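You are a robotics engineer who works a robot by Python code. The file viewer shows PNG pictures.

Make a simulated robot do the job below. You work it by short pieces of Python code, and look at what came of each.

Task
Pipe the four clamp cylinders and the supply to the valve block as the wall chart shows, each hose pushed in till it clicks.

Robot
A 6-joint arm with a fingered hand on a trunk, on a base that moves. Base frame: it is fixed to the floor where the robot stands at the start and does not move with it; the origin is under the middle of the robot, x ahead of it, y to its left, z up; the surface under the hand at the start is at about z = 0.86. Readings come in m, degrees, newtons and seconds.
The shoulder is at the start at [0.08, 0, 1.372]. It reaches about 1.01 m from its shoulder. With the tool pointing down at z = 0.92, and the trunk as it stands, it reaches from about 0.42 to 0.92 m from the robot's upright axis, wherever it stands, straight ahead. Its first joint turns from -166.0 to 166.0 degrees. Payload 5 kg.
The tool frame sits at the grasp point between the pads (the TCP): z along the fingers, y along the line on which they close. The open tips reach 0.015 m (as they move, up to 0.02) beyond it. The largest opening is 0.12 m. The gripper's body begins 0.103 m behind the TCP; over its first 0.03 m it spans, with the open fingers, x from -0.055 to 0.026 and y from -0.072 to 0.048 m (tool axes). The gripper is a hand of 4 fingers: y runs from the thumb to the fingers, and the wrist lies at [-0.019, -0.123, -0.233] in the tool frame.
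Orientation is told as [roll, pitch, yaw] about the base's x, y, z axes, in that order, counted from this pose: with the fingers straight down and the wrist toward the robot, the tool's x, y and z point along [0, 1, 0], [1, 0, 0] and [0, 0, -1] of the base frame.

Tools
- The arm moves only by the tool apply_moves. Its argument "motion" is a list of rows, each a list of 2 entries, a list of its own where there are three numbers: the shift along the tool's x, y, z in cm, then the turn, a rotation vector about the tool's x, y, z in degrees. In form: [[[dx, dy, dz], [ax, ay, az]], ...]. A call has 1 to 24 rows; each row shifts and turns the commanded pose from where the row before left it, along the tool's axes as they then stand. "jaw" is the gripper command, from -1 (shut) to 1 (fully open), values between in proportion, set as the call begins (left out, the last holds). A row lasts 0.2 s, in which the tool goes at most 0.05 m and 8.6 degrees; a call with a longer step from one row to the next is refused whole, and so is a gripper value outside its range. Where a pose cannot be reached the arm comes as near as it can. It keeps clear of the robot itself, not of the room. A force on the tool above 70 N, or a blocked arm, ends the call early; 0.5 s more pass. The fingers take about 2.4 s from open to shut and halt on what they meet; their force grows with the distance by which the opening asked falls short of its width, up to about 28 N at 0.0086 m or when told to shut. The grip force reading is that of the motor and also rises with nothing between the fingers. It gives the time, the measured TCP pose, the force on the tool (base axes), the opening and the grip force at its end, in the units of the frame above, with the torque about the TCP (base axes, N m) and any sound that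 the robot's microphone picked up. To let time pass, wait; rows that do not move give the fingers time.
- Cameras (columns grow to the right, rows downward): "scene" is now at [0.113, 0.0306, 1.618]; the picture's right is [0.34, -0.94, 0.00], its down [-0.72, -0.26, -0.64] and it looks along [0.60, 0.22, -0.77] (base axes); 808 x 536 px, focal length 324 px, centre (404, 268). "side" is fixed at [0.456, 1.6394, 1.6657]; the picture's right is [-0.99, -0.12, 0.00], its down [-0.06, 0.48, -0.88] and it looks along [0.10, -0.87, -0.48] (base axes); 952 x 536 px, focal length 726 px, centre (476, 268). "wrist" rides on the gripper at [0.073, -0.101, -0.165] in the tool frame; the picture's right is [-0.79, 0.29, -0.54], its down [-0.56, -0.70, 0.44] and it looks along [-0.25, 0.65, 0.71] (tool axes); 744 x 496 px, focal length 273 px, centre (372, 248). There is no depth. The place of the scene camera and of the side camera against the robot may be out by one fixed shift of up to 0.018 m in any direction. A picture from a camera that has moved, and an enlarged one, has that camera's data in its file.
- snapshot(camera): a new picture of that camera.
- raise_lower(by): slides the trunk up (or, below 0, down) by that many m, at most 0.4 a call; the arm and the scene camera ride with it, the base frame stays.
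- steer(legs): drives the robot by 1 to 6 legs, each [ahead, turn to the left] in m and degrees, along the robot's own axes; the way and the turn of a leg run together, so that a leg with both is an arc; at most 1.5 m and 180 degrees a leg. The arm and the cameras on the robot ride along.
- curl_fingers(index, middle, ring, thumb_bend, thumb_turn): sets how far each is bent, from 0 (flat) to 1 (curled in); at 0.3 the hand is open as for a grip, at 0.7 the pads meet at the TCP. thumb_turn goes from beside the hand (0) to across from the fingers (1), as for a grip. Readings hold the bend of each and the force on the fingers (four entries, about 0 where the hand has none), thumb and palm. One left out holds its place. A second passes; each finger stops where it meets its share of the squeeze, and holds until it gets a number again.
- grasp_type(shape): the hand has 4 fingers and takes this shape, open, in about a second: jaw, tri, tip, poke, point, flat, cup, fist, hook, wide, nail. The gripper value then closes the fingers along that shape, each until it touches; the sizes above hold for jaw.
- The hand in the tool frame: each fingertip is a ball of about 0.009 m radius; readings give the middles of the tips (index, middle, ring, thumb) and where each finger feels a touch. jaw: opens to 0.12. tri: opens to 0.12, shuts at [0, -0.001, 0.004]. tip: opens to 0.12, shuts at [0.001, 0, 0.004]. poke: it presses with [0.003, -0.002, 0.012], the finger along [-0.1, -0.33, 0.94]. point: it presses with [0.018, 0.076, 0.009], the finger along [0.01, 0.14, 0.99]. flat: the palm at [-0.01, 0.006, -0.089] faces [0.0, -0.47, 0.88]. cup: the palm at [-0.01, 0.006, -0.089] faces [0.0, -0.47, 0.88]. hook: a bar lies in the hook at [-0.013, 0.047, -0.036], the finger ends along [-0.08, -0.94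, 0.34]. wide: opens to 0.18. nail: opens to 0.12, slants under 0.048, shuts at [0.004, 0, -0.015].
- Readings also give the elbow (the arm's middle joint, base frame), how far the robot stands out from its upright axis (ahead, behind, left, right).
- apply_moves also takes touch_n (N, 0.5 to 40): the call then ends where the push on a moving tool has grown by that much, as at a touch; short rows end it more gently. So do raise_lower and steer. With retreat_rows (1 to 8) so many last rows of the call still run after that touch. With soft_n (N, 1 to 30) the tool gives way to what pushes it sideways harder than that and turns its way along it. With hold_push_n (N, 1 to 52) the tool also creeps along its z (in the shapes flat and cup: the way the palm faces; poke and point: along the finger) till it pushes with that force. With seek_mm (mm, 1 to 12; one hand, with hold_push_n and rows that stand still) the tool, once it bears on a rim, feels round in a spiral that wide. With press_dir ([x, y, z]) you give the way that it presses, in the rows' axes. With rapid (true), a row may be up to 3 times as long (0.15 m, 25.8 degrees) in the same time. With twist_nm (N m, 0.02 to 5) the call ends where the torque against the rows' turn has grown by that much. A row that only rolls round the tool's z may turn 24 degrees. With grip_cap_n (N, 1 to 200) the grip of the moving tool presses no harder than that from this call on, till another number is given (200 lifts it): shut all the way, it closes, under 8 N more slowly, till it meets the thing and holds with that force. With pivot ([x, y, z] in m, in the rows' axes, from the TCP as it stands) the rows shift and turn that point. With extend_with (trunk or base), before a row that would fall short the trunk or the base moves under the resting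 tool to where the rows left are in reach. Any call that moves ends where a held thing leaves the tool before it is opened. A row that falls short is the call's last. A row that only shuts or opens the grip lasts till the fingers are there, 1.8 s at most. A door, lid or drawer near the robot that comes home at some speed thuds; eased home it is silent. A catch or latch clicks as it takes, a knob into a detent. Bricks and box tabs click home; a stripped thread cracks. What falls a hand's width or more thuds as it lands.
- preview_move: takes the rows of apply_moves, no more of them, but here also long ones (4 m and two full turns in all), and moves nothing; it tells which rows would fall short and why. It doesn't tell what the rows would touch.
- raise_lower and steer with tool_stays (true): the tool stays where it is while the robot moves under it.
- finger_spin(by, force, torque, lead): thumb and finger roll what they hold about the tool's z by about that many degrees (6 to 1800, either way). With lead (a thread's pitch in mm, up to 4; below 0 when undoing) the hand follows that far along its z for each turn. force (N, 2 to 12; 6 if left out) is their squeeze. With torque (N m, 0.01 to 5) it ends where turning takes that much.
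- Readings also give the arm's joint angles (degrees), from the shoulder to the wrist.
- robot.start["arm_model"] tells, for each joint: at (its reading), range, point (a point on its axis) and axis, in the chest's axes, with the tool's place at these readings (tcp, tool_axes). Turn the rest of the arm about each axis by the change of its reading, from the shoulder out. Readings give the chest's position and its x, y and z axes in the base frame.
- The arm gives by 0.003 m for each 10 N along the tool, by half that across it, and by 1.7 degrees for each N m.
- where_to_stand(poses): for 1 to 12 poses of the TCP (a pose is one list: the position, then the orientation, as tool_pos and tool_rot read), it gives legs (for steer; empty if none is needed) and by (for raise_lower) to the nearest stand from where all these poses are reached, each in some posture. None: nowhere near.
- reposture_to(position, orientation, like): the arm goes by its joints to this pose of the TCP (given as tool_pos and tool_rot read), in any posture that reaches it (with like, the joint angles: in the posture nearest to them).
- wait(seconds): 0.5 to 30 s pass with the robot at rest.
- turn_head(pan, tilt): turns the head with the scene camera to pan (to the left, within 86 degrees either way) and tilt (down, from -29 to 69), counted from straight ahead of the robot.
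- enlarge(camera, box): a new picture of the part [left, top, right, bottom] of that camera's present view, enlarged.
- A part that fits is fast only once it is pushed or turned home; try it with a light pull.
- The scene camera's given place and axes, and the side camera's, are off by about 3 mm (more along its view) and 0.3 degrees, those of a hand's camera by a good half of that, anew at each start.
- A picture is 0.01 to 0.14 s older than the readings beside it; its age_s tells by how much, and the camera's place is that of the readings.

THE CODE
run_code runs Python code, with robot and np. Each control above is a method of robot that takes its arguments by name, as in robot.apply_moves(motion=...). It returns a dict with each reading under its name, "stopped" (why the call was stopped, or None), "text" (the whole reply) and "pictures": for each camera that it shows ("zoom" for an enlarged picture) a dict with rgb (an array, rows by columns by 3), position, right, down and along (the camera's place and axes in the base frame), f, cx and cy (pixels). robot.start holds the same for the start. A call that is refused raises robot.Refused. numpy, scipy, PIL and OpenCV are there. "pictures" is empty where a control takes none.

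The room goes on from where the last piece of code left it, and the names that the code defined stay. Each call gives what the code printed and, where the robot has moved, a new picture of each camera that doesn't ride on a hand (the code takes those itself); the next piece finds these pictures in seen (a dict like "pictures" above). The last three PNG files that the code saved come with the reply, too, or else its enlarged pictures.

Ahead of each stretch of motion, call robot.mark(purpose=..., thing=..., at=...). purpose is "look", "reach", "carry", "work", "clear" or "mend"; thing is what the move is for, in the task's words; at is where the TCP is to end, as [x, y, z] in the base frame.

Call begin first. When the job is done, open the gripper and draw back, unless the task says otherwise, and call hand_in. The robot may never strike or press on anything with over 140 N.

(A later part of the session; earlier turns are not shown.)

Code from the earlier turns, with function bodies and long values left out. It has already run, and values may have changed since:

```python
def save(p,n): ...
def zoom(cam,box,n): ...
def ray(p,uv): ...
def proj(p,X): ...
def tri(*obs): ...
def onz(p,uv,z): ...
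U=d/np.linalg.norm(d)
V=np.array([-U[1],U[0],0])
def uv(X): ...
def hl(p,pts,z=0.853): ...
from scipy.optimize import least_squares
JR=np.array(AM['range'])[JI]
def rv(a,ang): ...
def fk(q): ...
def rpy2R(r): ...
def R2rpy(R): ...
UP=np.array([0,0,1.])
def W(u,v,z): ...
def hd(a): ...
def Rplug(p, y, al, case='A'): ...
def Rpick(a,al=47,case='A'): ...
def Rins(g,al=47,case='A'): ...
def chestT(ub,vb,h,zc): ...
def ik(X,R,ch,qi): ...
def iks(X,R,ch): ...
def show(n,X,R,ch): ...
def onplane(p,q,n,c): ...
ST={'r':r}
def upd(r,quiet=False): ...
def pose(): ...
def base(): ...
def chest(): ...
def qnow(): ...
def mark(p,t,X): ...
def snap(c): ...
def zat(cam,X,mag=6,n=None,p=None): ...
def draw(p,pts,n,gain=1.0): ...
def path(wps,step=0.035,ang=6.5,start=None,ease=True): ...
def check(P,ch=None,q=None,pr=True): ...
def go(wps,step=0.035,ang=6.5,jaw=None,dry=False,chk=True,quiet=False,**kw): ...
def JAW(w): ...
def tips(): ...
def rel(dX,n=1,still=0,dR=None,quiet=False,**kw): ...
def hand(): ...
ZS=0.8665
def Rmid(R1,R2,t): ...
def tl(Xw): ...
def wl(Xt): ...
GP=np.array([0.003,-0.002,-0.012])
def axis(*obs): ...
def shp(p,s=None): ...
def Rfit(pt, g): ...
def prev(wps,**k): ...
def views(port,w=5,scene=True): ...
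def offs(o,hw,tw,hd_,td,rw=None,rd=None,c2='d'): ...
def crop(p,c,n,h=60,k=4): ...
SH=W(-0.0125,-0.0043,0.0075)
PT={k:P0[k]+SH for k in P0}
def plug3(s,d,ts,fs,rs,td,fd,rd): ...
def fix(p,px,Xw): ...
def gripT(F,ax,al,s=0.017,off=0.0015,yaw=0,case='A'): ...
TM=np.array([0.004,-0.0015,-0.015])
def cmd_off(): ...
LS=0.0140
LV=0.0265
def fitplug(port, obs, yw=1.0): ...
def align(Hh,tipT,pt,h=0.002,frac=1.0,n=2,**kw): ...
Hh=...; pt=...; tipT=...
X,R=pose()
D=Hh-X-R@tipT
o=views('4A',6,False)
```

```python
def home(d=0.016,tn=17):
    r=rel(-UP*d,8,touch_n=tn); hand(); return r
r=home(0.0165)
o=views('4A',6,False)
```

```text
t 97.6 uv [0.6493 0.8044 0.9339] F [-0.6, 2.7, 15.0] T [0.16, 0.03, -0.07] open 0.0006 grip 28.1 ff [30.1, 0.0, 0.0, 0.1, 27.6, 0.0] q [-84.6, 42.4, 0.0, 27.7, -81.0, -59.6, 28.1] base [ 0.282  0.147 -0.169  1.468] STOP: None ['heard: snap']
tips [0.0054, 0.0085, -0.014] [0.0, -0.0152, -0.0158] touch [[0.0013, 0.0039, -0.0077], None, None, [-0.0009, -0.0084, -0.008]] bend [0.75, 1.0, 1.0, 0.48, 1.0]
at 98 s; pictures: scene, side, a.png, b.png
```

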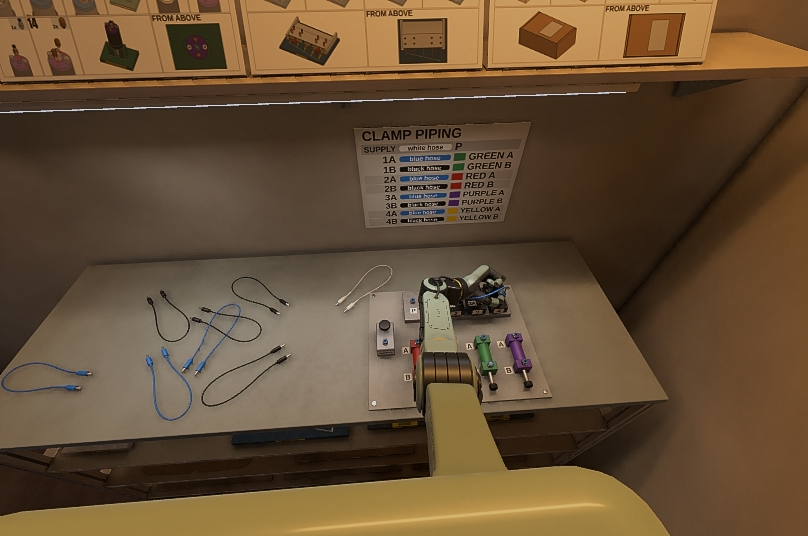

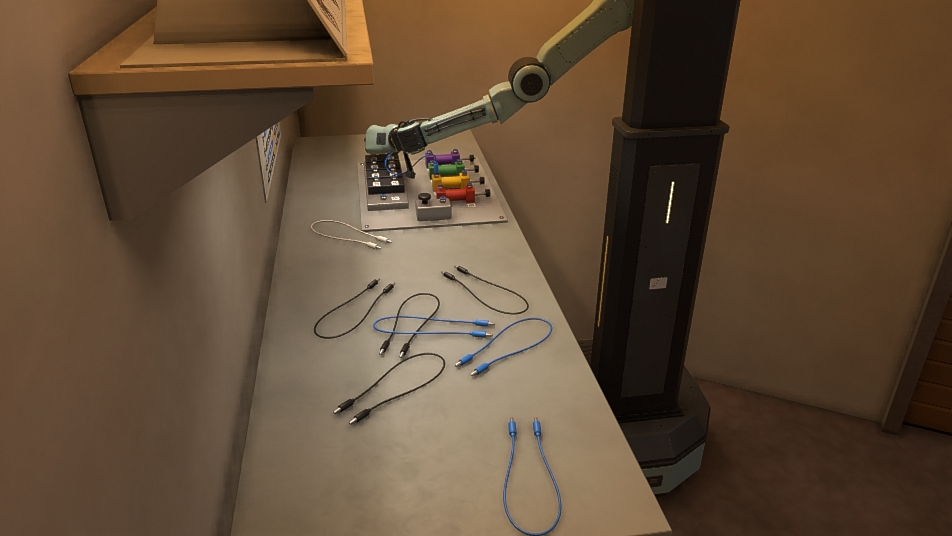

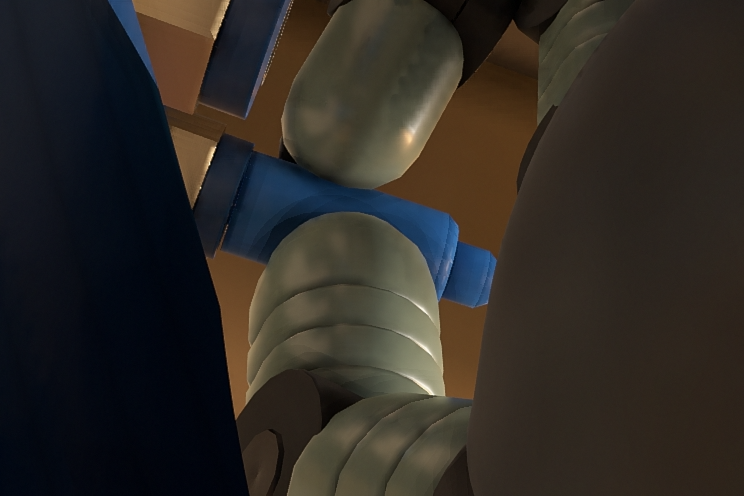

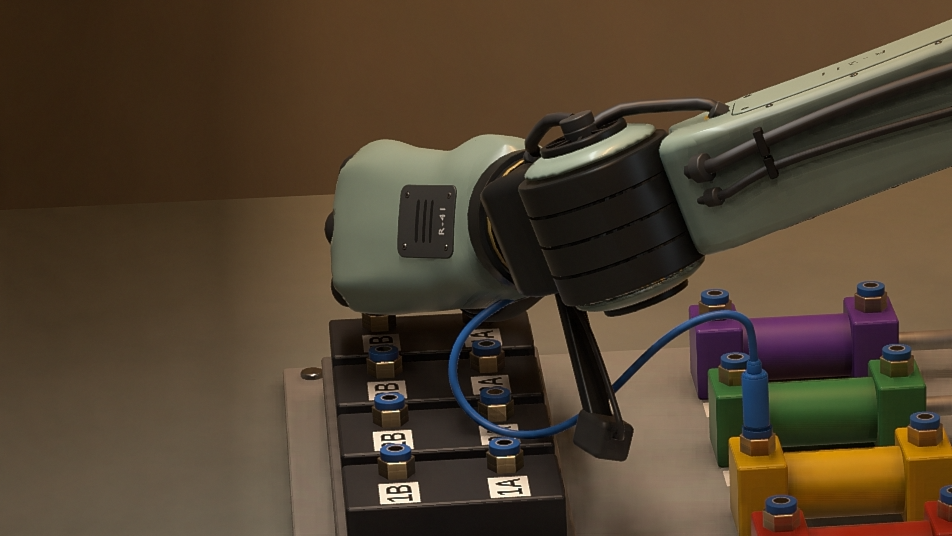

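```python
def pulltest():
    F=ST['r']['ft_force'][2]; d=(F+5)/1760
    r=rel(UP*d,3,still=1); return r
def release(w=0.03):
    F=ST['r']['ft_force'][2]
    rel(UP*F/1760,1,jaw=JAW(w),quiet=True)
    for i in range(3):
        if ST['r']['opening']>w-0.007: break
        rel([0,0,0],1,jaw=JAW(w),quiet=True)
    print('opened',ST['r']['opening'],ST['r']['ft_force'],ST['r']['time_s'])
pulltest(); zat('wrist',PT['4A']+UP*0.01,6,'a.png')
X,R=pose(); g=hd(-18); mark('clear','blue hose',X-g*0.17+UP*0.13)
release(0.028)
X,R=pose()
go([(X-g*0.03+UP*0.012,R),(X-g*0.09+UP*0.05,R),(X-g*0.17+UP*0.13-V*0.03,R)],step=0.02)
d_=zat('side',W(0.55,0.75,0.97),4,'b.png')
```

```text
t 98.7 uv [0.6491 0.8033 0.9344] F [2.6, 2.0, -3.8] T [0.01, -0.03, -0.01] open 0.0001 grip 28.0 ff [31.2, 0.1, 0.0, 0.0, 25.7, 0.1] q [-84.6, 40.4, 0.0, 32.4, -79.0, -60.0, 24.6] base [ 0.282  0.147 -0.169  1.466] STOP: None []
opened 0.0288 [0.3, 0.1, -0.2] 100.2
rows 13 maxerr 0.0000 maxstep [2. 1. 4. 1. 2. 3.] qmin [-99.  41.  31. -80. -80.   6.] qmax [-84.  44.  54. -71. -60.  26.] end [-99.  41.  54. -71. -80.   6.] elbow min z 1.18 end elbow [0.31 0.44 1.18]
t 103.2 uv [0.4889 0.8255 1.0645] F [-0.7, 0.0, -0.4] T [0.0, 0.01, 0.02] open 0.0277 grip 0.1 ff [0.1, 0.0, 0.0, 0.1, 0.1, 0.0] q [-99.3, 40.4, 0.0, 54.6, -71.0, -80.1, 6.1] base [ 0.282  0.147 -0.169  1.466] STOP: None []
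at 103 s; pictures: scene, side, a.png, b.png
```

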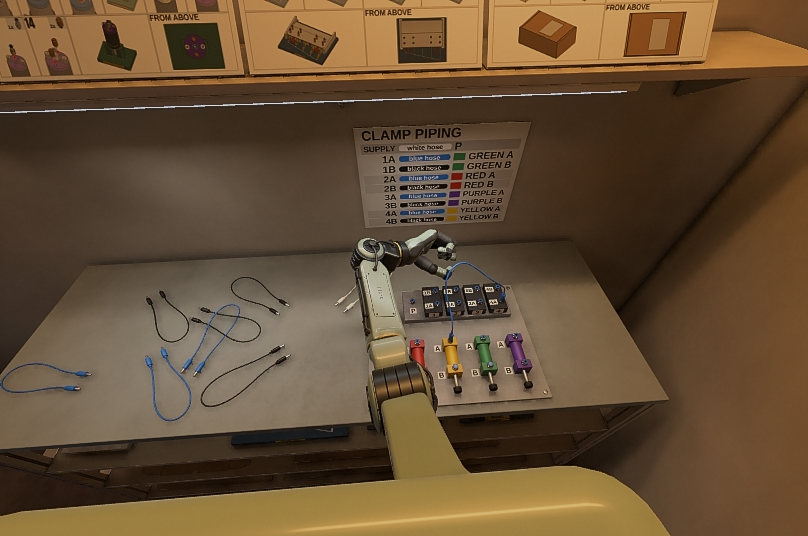

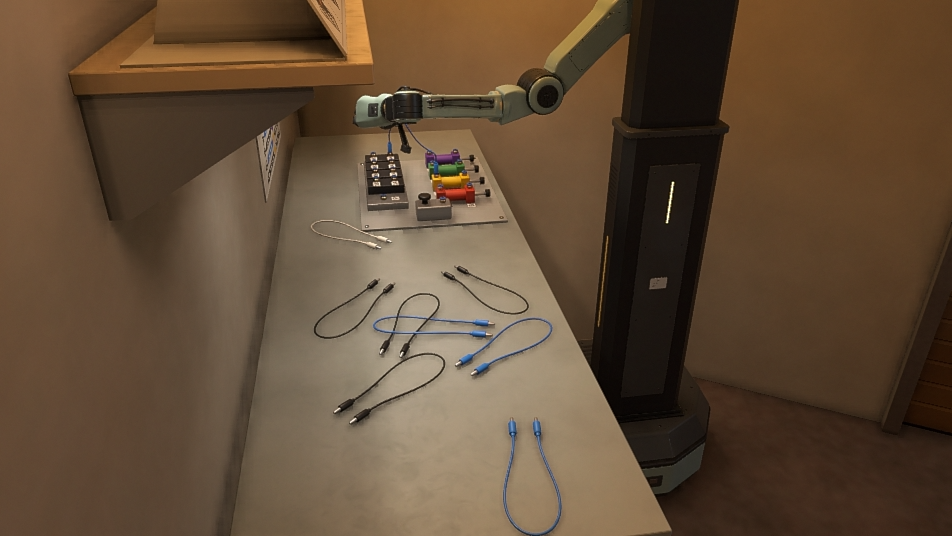

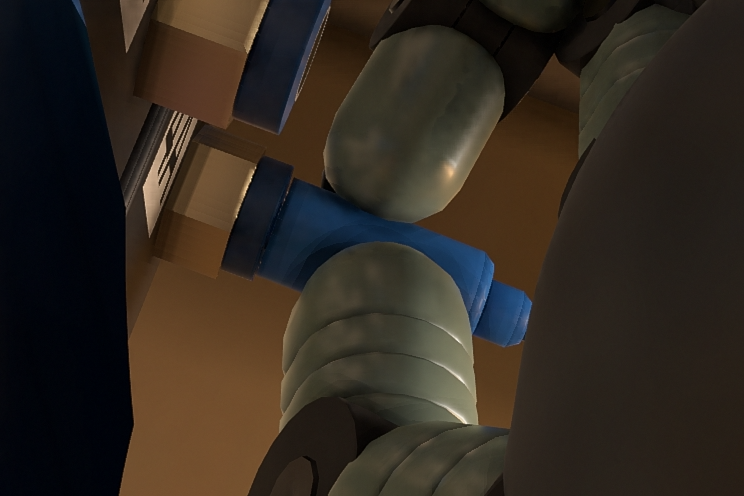

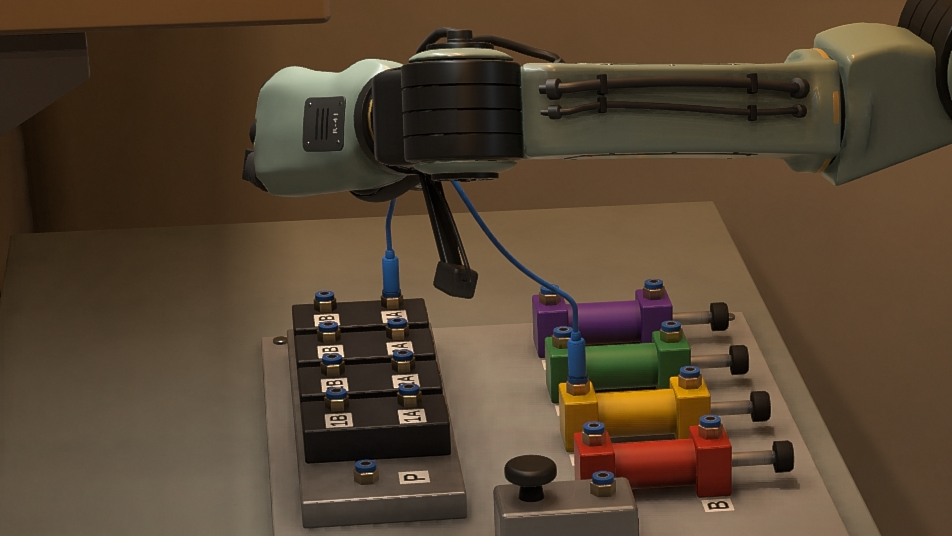

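```python
s_=zat('scene',W(0.5,0.79,1.04),5,'a.png'); w_=snap('wrist'); save(w_,'b.png')
```

```text
at 103 s; pictures: a.png, b.png
```

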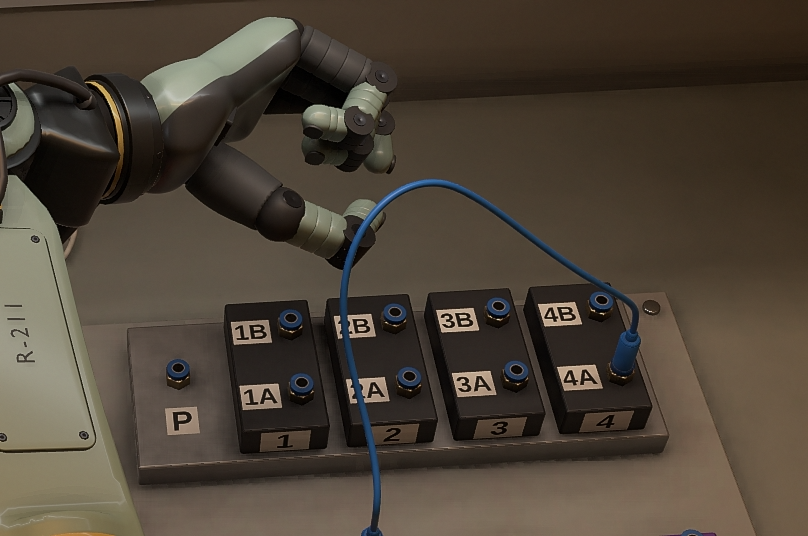

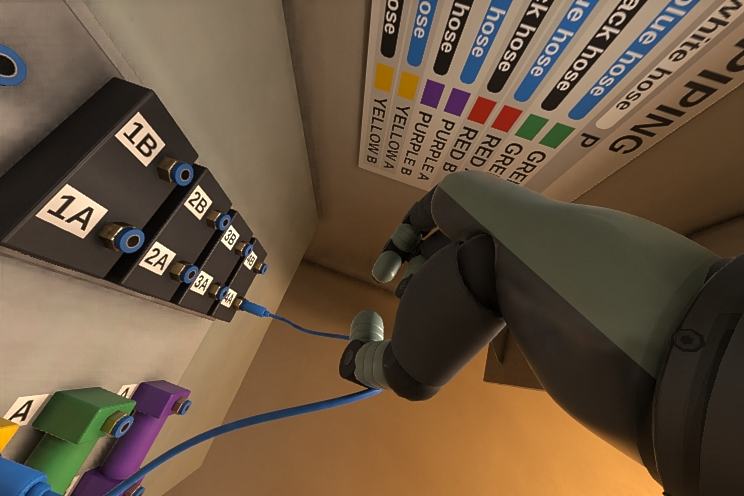

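```python
def drive(ub,vb=0.145):
    # one leg along the bench; a slight arc keeps the line
    b=base(); d=ub-b[0]; want=np.degrees((vb-b[1])/d); turn=float(np.clip(want-b[2],-1.5,1.5)) if abs(vb-b[1])>0.006 or abs(b[2])>0.7 else 0.
    return upd(robot.steer(legs=[[float(d),turn]]))
mark('reach','black hose',pose()[0]-U*0.43)
drive(-0.15)
d_=zat('side',W(0.55,0.75,0.95),5,'a.png'); s_=zat('scene',W(0.5,0.76,0.95),4,'b.png'); d2=zat('side',W(-0.02,0.72,0.86),6,'c.png')
```

```text
t 106.4 uv [0.0567 0.8246 1.0655] F [0.2, 0.3, -0.7] T [0.03, -0.02, 0.01] open 0.0277 grip 0.0 ff [0.0, 0.1, 0.0, 0.1, 0.0, 0.0] q [-99.3, 40.4, 0.0, 54.7, -71.1, -80.2, 6.1] base [-0.153  0.138  0.431  1.467] STOP: None []
at 106 s; pictures: scene, side, a.png, b.png, c.png
```

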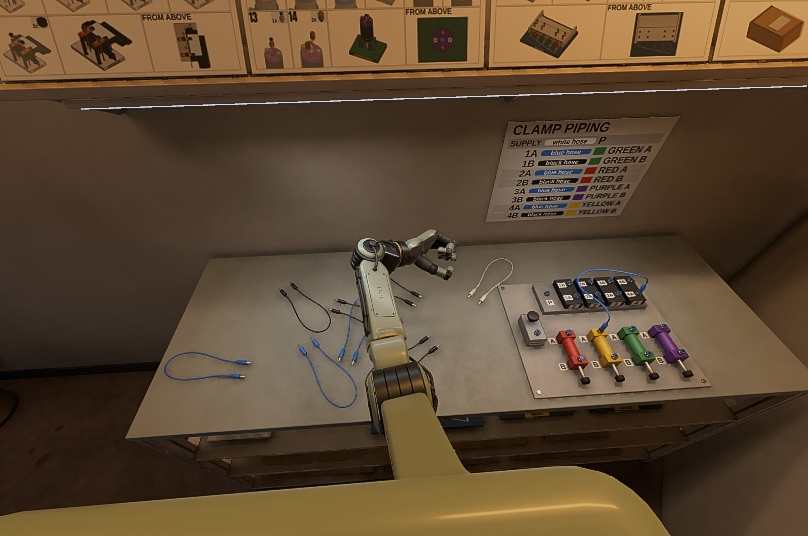

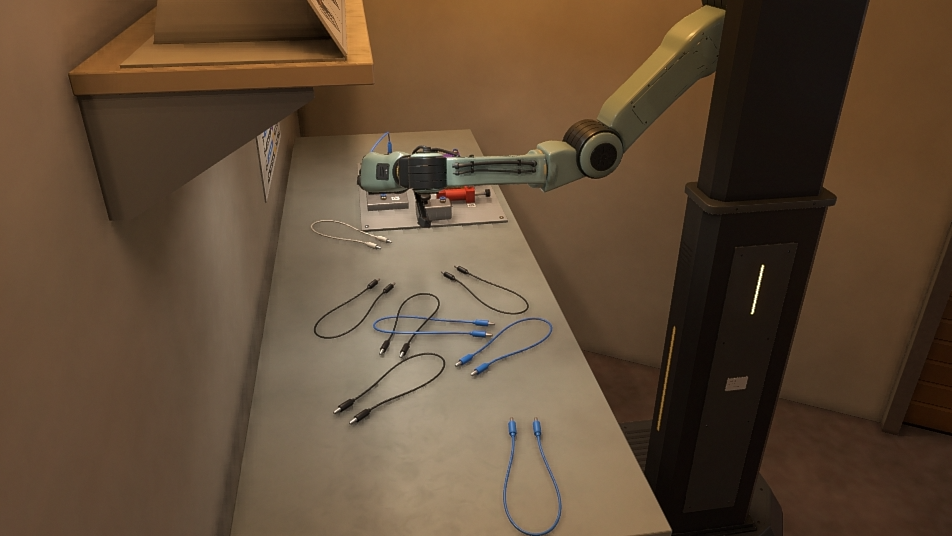

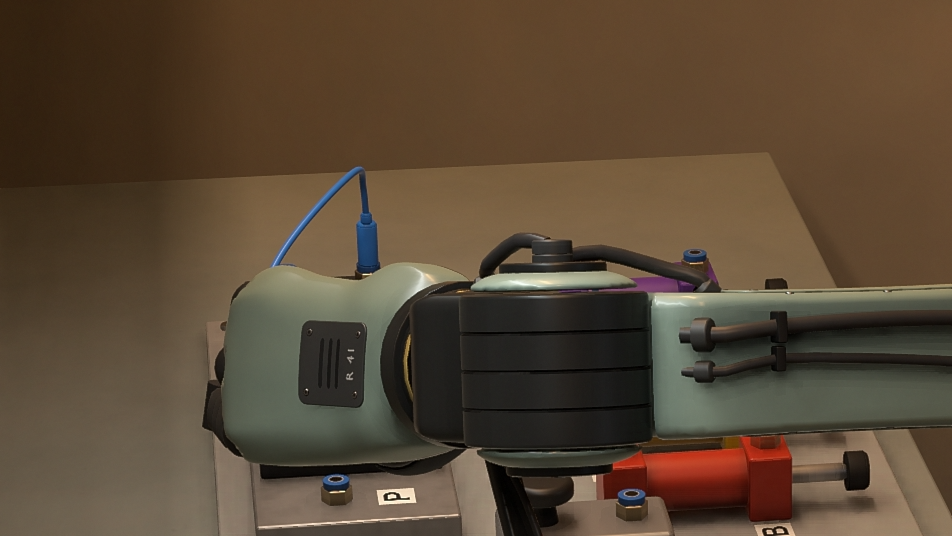

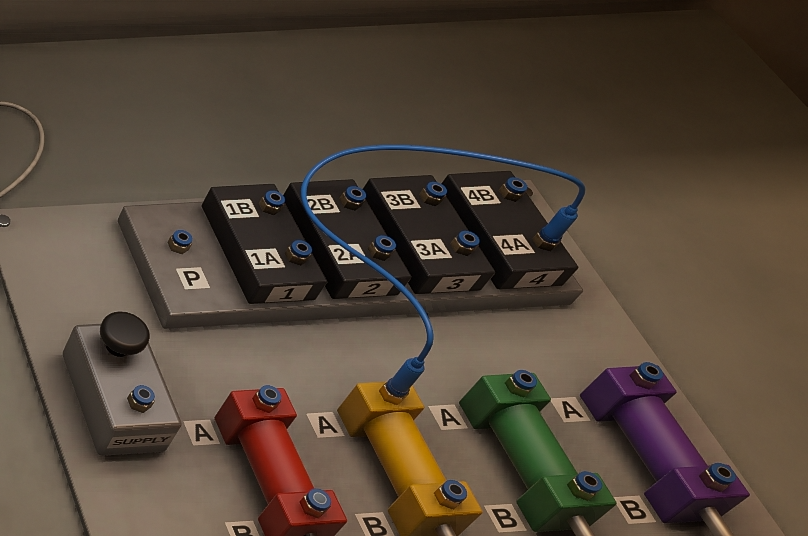

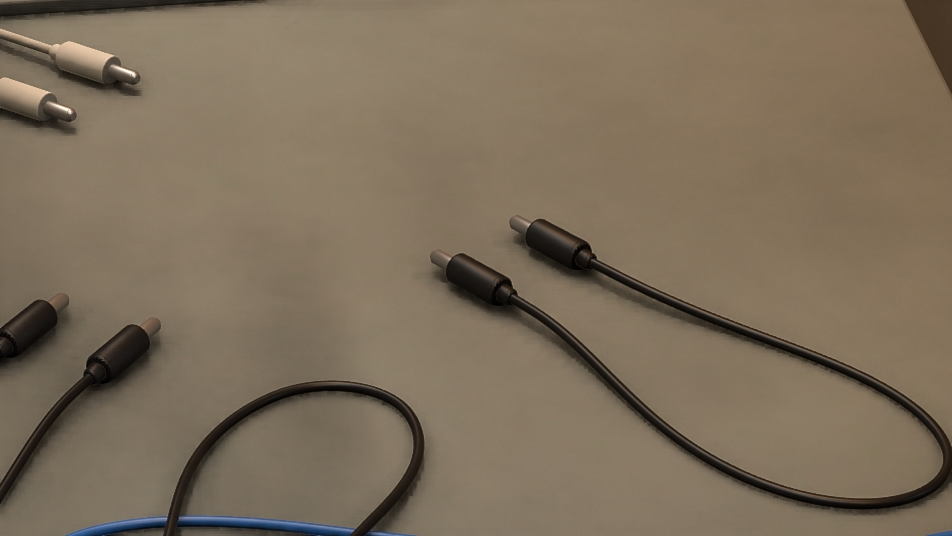

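```python
def flat(p,tip,rear):
    A=onz(p,tip,ZS);B=onz(p,rear,ZS); d=(A-B)/np.linalg.norm(A-B); a=np.degrees(np.arctan2(d@V,d@U))%360
    print('tip',uv(A),'len %.4f dir %.1f'%(np.linalg.norm(A-B),a)); return A,a
def flatT(tip,a,yaw=20,s=0.0175,al=57):
    R=Rpick(a+yaw,al); G=tip-hd(a)*(LS+s); G[2]=0.8712
    return G-R@TM,R
def jpath(X,R,n=6,ch=None,qs=None,lift=0.0):
    # waypoints that follow a straight line in space with the wrist joints interpolated
    ch=ch or chest(); q1=qnow(); sols=iks(X,R,ch)
    if qs is None: q2=min((s[0] for s in sols),key=lambda q:np.abs(q-q1).sum())
    else: q2=min((s[0] for s in sols),key=lambda q:np.abs(q-qs).sum())
    print('to',q2.round(),'of',[s[0].round().tolist() for s in sols]); out=[]
    X0=pose()[0]
    for t in np.linspace(0,1,n+1)[1:-1]:
        p,Rq,_=fk(q1+(q2-q1)*t); out.append((X0+(X-X0)*t+UP*lift*np.sin(np.pi*t),ch[1]@Rq))
    return out+[(X,R)]
tp,a=flat(shp(d2),(511,220),(582,255)); flat(shp(d2),(432,255),(503,291))
T,Rp=flatT(tp,a); print(uv(T))
wps=jpath(T+UP*0.07,Rp,4)+[(T+UP*0.03,Rp)]
prev(wps,step=0.04,ang=7.5)
```

```text
tip [0.0045 0.6972 0.8665] len 0.0396 dir 35.5
tip [-0.0182  0.731   0.8665] len 0.0396 dir 35.6
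[-0.0171  0.682   0.8564]
to [-104.   18.   81.  -49. -106.  139.] of [[-104.0, 18.0, 81.0, -49.0, -106.0, 139.0], [-104.0, 18.0, 81.0, 131.0, 106.0, -41.0]]
rows 22 maxerr 0.0000 maxstep [1. 1. 4. 2. 3. 9.] qmin [-104.   18.   54.  -71. -106.    6.] qmax [-99.  40.  83. -48. -80. 144.] end [-104.   18.   75.  -48. -102.  144.] elbow min z 1.09 end elbow [-0.11  0.3   1.09]
preview: every row is in reach
fingertips at the last pose, as now bent (base frame): [[0.638, 0.186, 0.901], [0.613, 0.222, 0.927], [0.592, 0.235, 0.923], [0.651, 0.231, 0.901]]
at 106 s; pictures: scene, side
```

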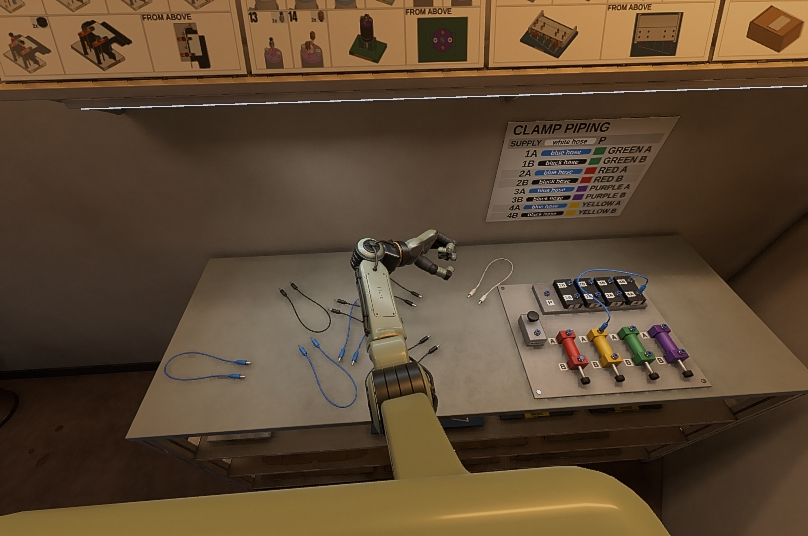

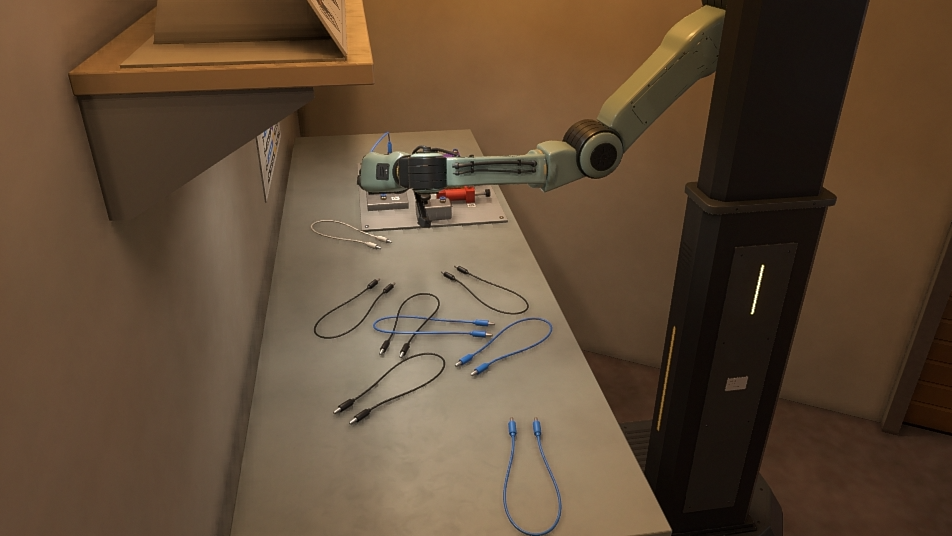

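```python
mark('reach','black hose',T)
go(wps,step=0.04,ang=7.5,chk=False,jaw=JAW(0.027)); print(uv(cmd_off()))
w_=zat('wrist',tp-hd(a)*0.015,4,'a.png')
```

```text
t 111.3 uv [-0.0171  0.6816  0.8851] F [-0.5, -0.5, -0.1] T [0.01, -0.04, 0.01] open 0.0277 grip 0.1 ff [0.0, 0.1, 0.1, 0.0, 0.0, 0.1] q [-104.4, 18.3, 0.0, 74.4, -47.6, -101.6, 144.2] base [-0.152  0.138  0.431  1.466] STOP: None []
[ 0.0003 -0.      0.0013]
at 111 s; pictures: scene, side, a.png
```

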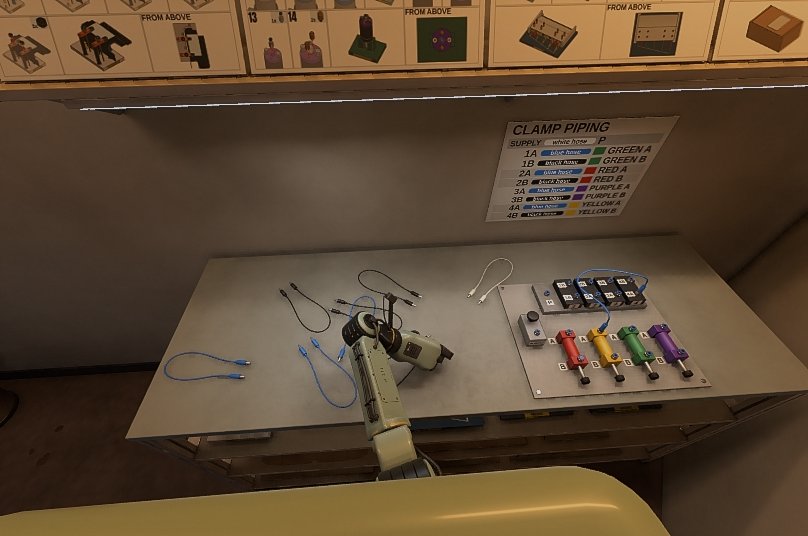

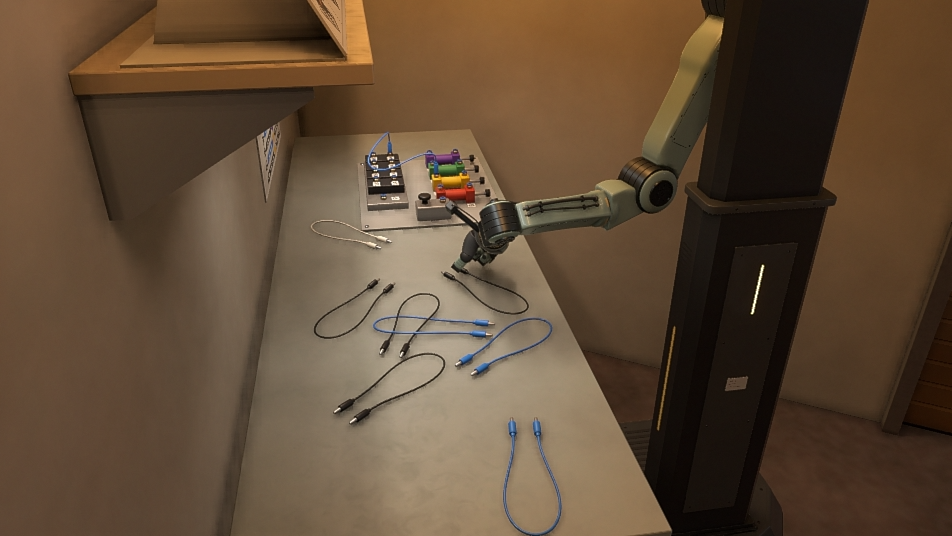

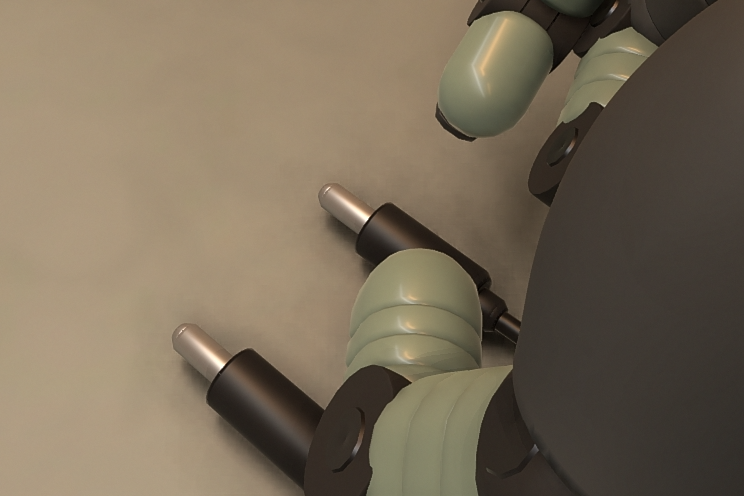

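```python
tp2,a2=flat(w_,(324,189),(497,317))
T,Rp=flatT(tp2,a)
def land(T,Rp):
    go([(T+UP*0.012,Rp),(T+UP*0.003,Rp)],step=0.009,chk=False,quiet=True)
    dn=(pose()[1].T@-UP).round(4).tolist()
    rel([0,0,0],1,still=3,hold_push_n=3,press_dir=dn); hand(); print([uv(t) for t in tips()])
def shut(cap=8):
    dn=(pose()[1].T@-UP).round(4).tolist()
    rel([0,0,0],1,jaw=-1.0,grip_cap_n=cap,hold_push_n=3,press_dir=dn); hand(); print([uv(t) for t in tips()])
mark('reach','black hose',T)
land(T,Rp)
w_=zat('wrist',wl(GP),4,'a.png')
```

```text
tip [0.0085 0.6946 0.8665] len 0.0452 dir 33.5
t 113.6 uv [-0.0138  0.6788  0.8564] F [-0.5, 0.2, 1.6] T [0.01, 0.02, 0.01] open 0.0277 grip 0.0 ff [0.0, 0.0, 0.5, 0.1, 0.0, 0.0] q [-104.0, 18.2, 0.0, 69.9, -47.0, -98.1, 147.4] base [-0.152  0.138  0.431  1.466] STOP: None []
tips [0.0033, 0.0226, -0.0144] [0.0016, -0.0243, -0.016] touch [None, None, [-0.0445, 0.0288, -0.0331], None] bend [0.71, 0.93, 0.95, 0.48, 1.0]
[array([0.0019, 0.6618, 0.8703]), array([-0.0381,  0.6864,  0.8707])]
at 114 s; pictures: scene, side, a.png
```

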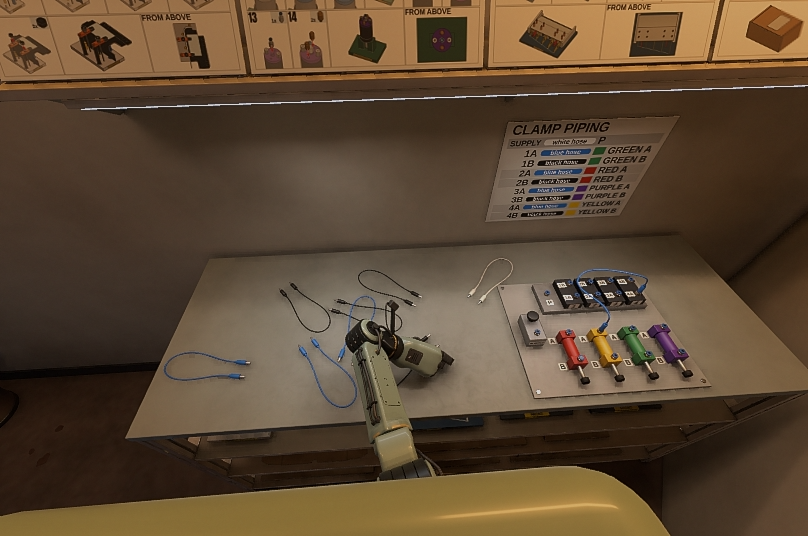

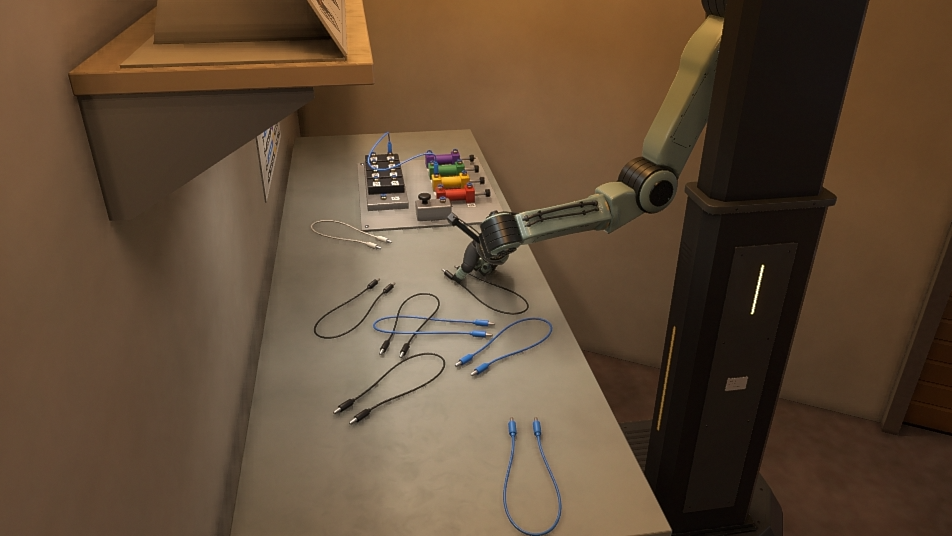

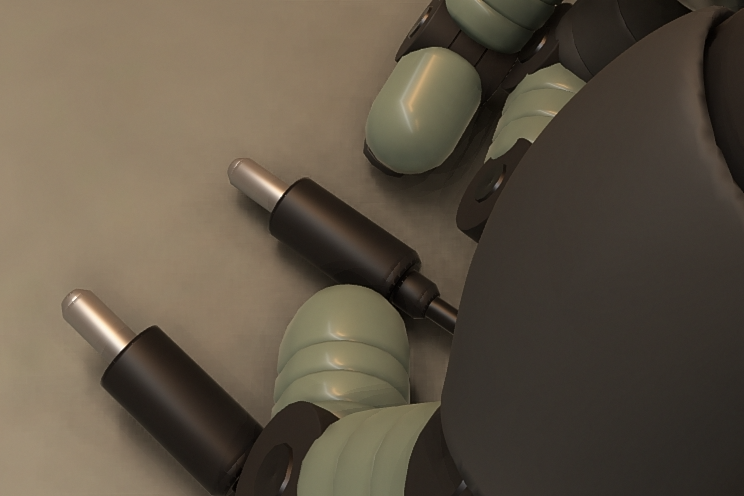

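```python
shut()
w_=zat('wrist',wl(GP),4,'a.png')
mark('carry','black hose',pose()[0]+UP*0.03)
rel(UP*0.03,3,grip_cap_n=200); hand()
w_=zat('wrist',wl(GP),4,'b.png')
```

```text
t 115.8 uv [-0.0141  0.6786  0.856 ] F [-1.2, 0.1, 3.1] T [0.02, 0.03, -0.01] open 0.0047 grip 5.9 ff [6.0, 0.0, 0.0, 0.0, 5.9, 0.0] q [-104.0, 18.2, 0.0, 69.9, -46.9, -98.1, 147.4] base [-0.152  0.138  0.431  1.466] STOP: None []
tips [0.0058, 0.0097, -0.0151] [0.0031, -0.0166, -0.017] touch [[0.0032, 0.004, -0.008], None, None, [0.003, -0.0082, -0.0098]] bend [0.75, 0.99, 1.0, 0.48, 1.0]
[array([-0.008 ,  0.6703,  0.8718]), array([-0.0316,  0.6824,  0.8719])]
t 116.8 uv [-0.0138  0.6792  0.8854] F [-0.4, -0.7, 0.5] T [0.0, -0.03, 0.0] open 0.0028 grip 12.9 ff [11.5, 0.1, 0.0, 0.0, 10.6, 0.0] q [-104.0, 17.6, 0.0, 75.6, -47.6, -101.6, 143.5] base [-0.152  0.138  0.431  1.466] STOP: None []
tips [0.0053, 0.0092, -0.0139] [0.0019, -0.0147, -0.0161] touch [[0.0049, 0.0029, -0.0092], None, None, [0.0043, -0.0092, -0.0082]] bend [0.75, 1.0, 1.0, 0.48, 1.0]
at 117 s; pictures: scene, side, a.png, b.png
```

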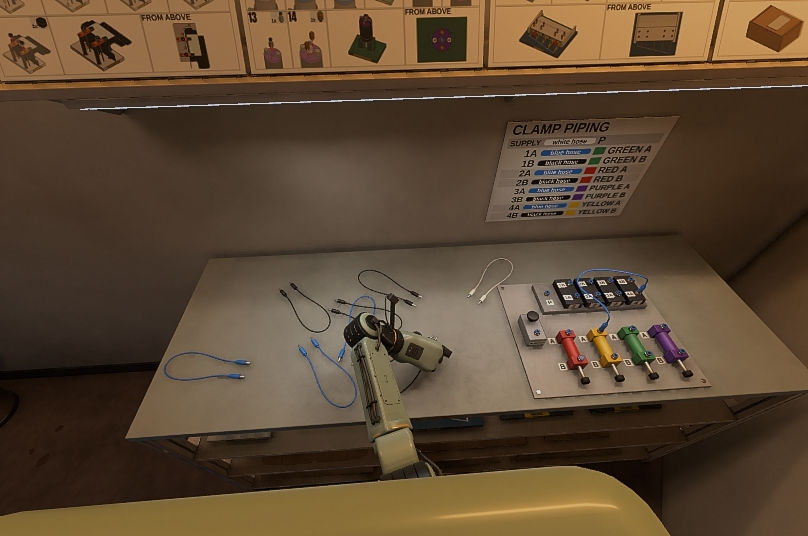

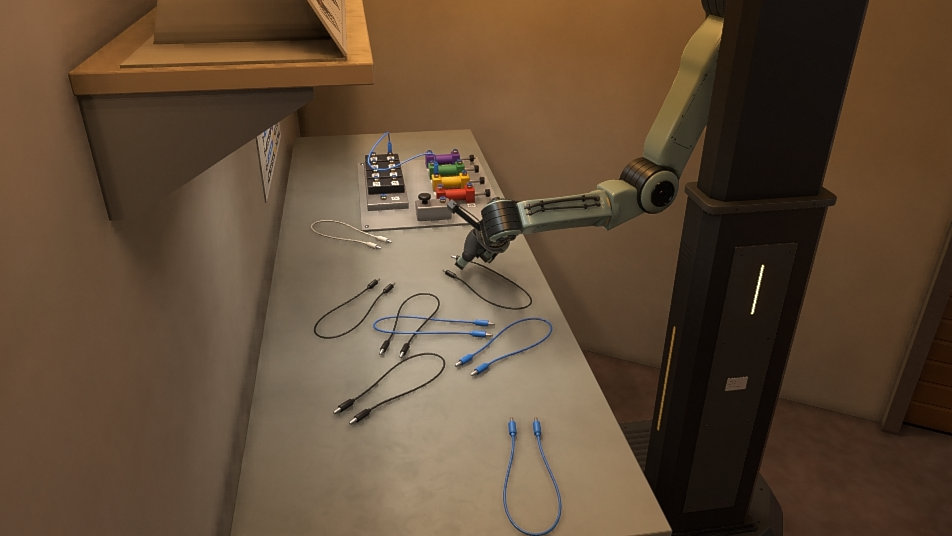

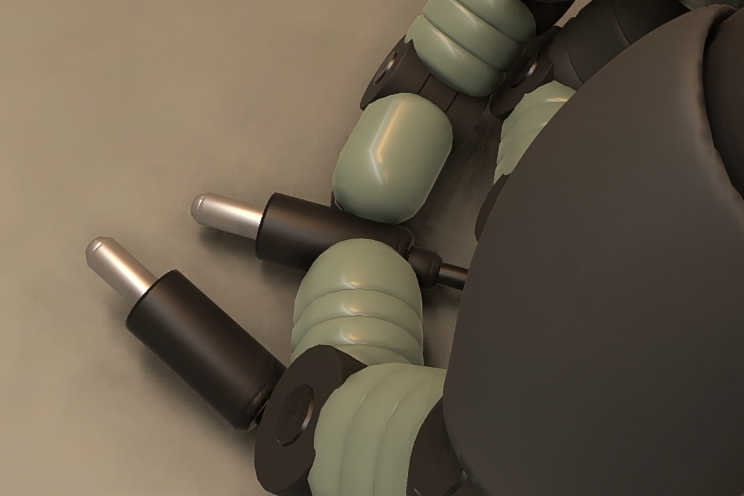

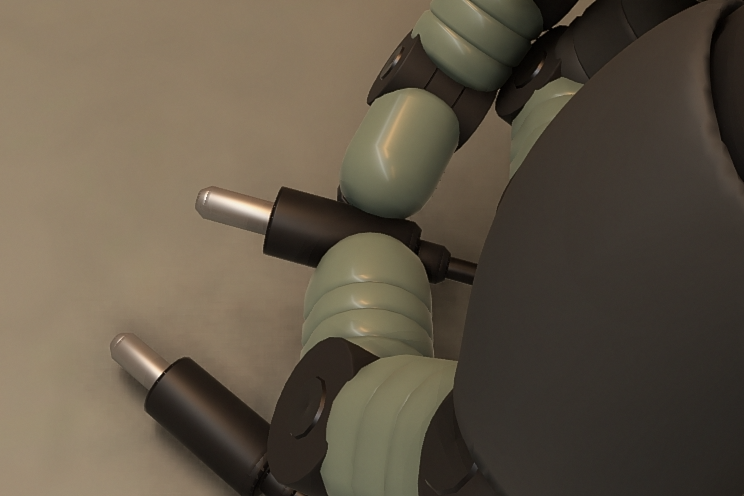

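```python
PT0=np.array([np.sin(np.radians(69)),0,np.cos(np.radians(69))]); TIP0=np.array([0.032,-0.002,0.002])
def jpath2(Xs,R,ts,qs=None):
    ch=chest(); q1=qnow(); sols=iks(Xs[-1],R,ch)
    q2=min((s[0] for s in sols),key=lambda q:np.abs(q-(q1 if qs is None else qs))[:5].sum()); print('to',q2.round(),'of',[s[0].round().tolist() for s in sols])
    return [(X,ch[1]@fk(q1+(q2-q1)*t)[1]) for X,t in zip(Xs[:-1],ts)]+[(Xs[-1],R)]
Ri=Rfit(PT0,80)
wps=jpath2([W(-0.02,0.68,1.02),W(-0.01,0.68,1.14),W(0.01,0.66,1.21),W(0.02,0.64,1.22),W(0.03,0.62,1.21)],Ri,[0.08,0.25,0.5,0.75])
prev(wps,step=0.04,ang=7.5)
```

```text
to [ -53.    5.  138.   61.  -90. -110.] of [[-53.0, 5.0, 138.0, 61.0, -90.0, -110.0], [-53.0, 5.0, 138.0, -119.0, 90.0, 70.0]]
rows 37 maxerr 0.2491 maxstep [ 2.  3.  7.  6.  5. 11.] qmin [-104.    5.   76.  -48. -115. -110.] qmax [-53.  30. 140.  61. -90. 143.] end [ -53.    5.  138.   61.  -90. -110.] elbow min z 1.06 end elbow [-0.03  0.2   1.06]
preview: would fall short: row 3, 4, 5, 6, 7, 8 (row 3: joint 5 at its end (1 is at the shoulder); short by 0.013 m and 2.0 degrees; the last pose is in reach with the trunk moved by 0.05 m; with extend_with the robot looks for a place from which the rows are in reach)
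fingertips at the last pose, as now bent (base frame): [[0.624, 0.17, 1.234], [0.617, 0.148, 1.288], [0.628, 0.129, 1.298], [0.608, 0.152,
at 117 s; pictures: scene, side
```

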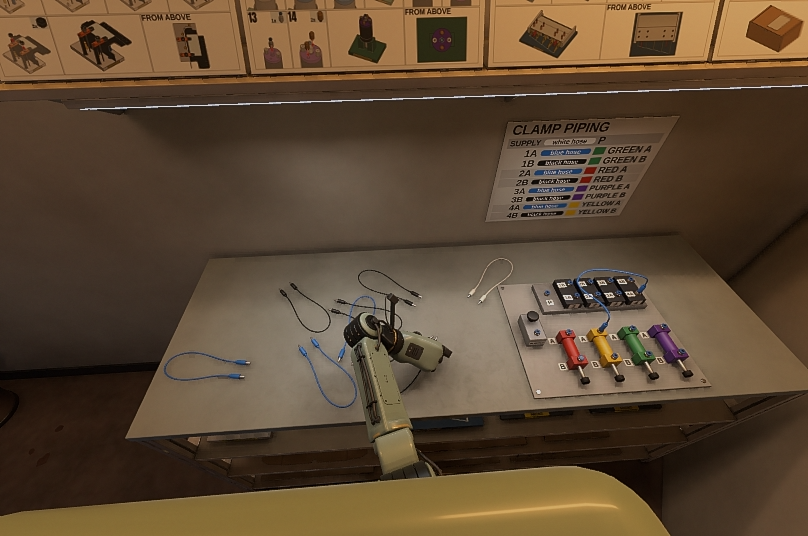

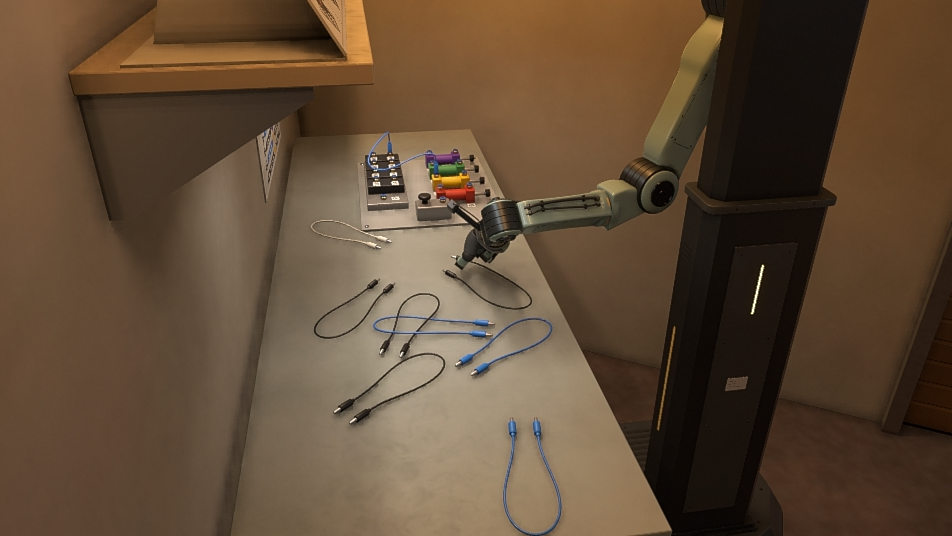

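```python
def wpath(Xs,R,ts,qs=None,flip=None):
    ch=chest(); q1=qnow(); sols=[s[0] for s in iks(Xs[-1],R,ch)]
    if not sols: raise RuntimeError('end pose out of reach')
    q2=min(sols,key=lambda q:np.abs(q-(q1 if qs is None else qs))[3:5].sum()); print('to',q2.round())
    out=[]; q=q1.copy(); c,C=ch
    for X,t in zip(Xs[:-1],ts):
        qw=q1[3:]+(q2[3:]-q1[3:])*t; Xc=C.T@(X-c)
        s=least_squares(lambda a:fk(np.r_[a,qw])[0]-Xc,np.clip(q[:3],JR[:3,0]+.1,JR[:3,1]-.1),bounds=(JR[:3,0],JR[:3,1]),x_scale=50); q=np.r_[s.x,qw]
        out.append((X,C@fk(q)[1]))
    return out+[(Xs[-1],R)]
Xs=[W(-0.015,0.68,0.97),W(-0.01,0.68,1.06),W(-0.01,0.68,1.15),W(0.01,0.67,1.21),W(0.02,0.66,1.22),W(0.04,0.64,1.20)]
wps=wpath(Xs,Ri,[0.08,0.2,0.38,0.58,0.8])
prev(wps,step=0.04,ang=7.5)
for X_,R_ in wps: print(uv(X_),'plug',uv(R_@PT0).round(2),'z',uv(R_[:,2]).round(2))
```

```text
to [ -54.    6.  134.   60.  -88. -113.]
rows 33 maxerr 0.0000 maxstep [ 3.  3. 11.  5.  1. 10.] qmin [-104.    6.   76.  -48. -102. -113.] qmax [-54.  18. 138.  60. -87. 143.] end [ -54.    6.  134.   60.  -88. -113.] elbow min z 1.07 end elbow [-0.02  0.21  1.07]
preview: every row is in reach
fingertips at the last pose, as now bent (base frame): [[0.627, 0.172, 1.226], [0.592, 0.155, 1.271], [0.598, 0.145, 1.292], [0.621, 0.148, 1.224]]
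[-0.015  0.68   0.97 ] plug [0.39 0.9  0.21] z [ 0.04  0.57 -0.82]
[-0.01  0.68  1.06] plug [-0.    0.97  0.23] z [-0.21  0.56 -0.8 ]
[-0.01  0.68  1.15] plug [-0.66  0.73  0.16] z [-0.29  0.41 -0.86]
[0.01 0.67 1.21] plug [-0.94  0.17 -0.29] z [-0.02  0.41 -0.91]
[0.02 0.66 1.22] plug [-0.51 -0.19 -0.84] z [ 0.22  0.66 -0.71]
[0.04 0.64 1.2 ] plug [-0. -0. -1.] z [ 0.16  0.92 -0.36]
at 117 s; pictures: scene, side
```

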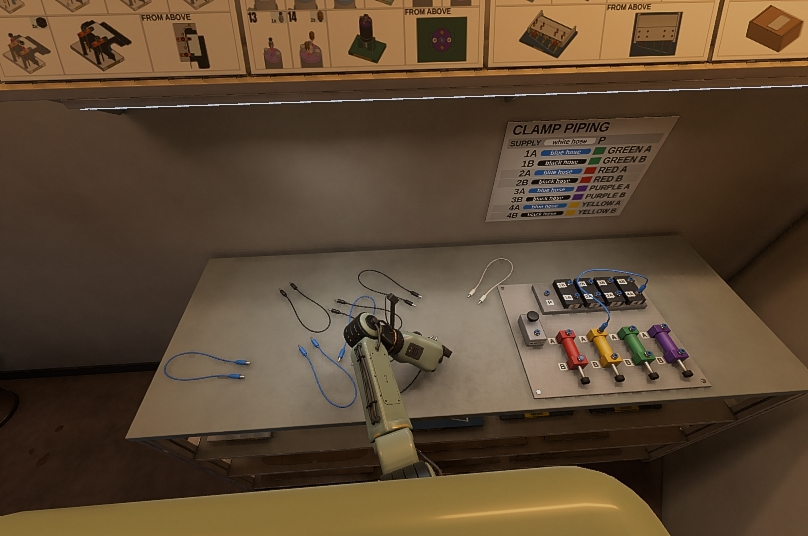

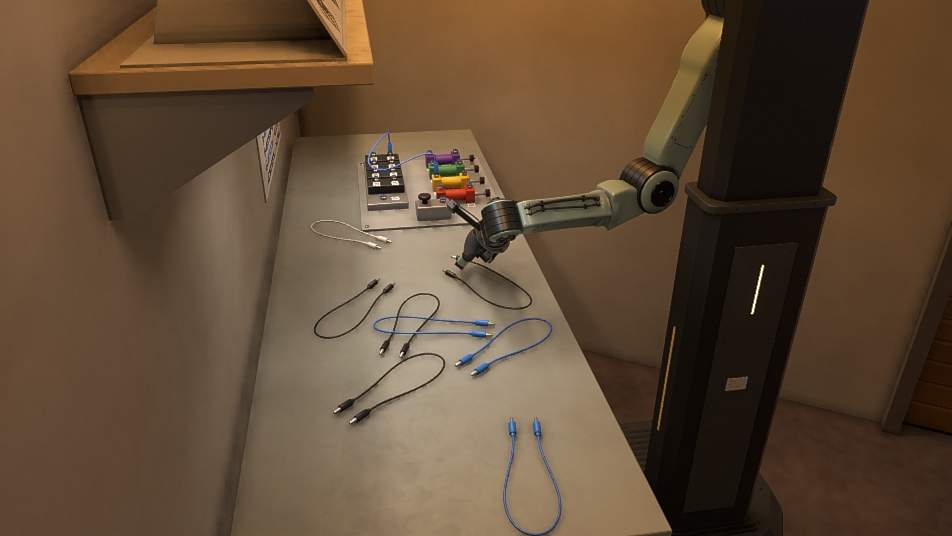

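```python
mark('carry','black hose',Xs[-1])
go(wps,step=0.04,ang=7.5,chk=False); hand()
w_=zat('wrist',wl(GP+[0.01,0,0.007]),5,'a.png')
```

```text
t 124.4 uv [0.0422 0.6394 1.1993] F [-0.1, -0.7, -0.4] T [0.03, 0.02, 0.02] open 0.0022 grip 12.7 ff [12.2, 0.0, 0.0, 0.0, 12.2, 0.0] q [-53.4, 6.3, 0.0, 133.6, 60.3, -87.4, -112.5] base [-0.152  0.138  0.431  1.466] STOP: None []
tips [0.0043, 0.0088, -0.014] [0.0044, -0.0159, -0.0159] touch [[-0.0001, 0.0035, -0.0078], None, None, [-0.0006, -0.0101, -0.0063]] bend [0.75, 1.0, 1.0, 0.48, 1.0]
at 124 s; pictures: scene, side, a.png
```

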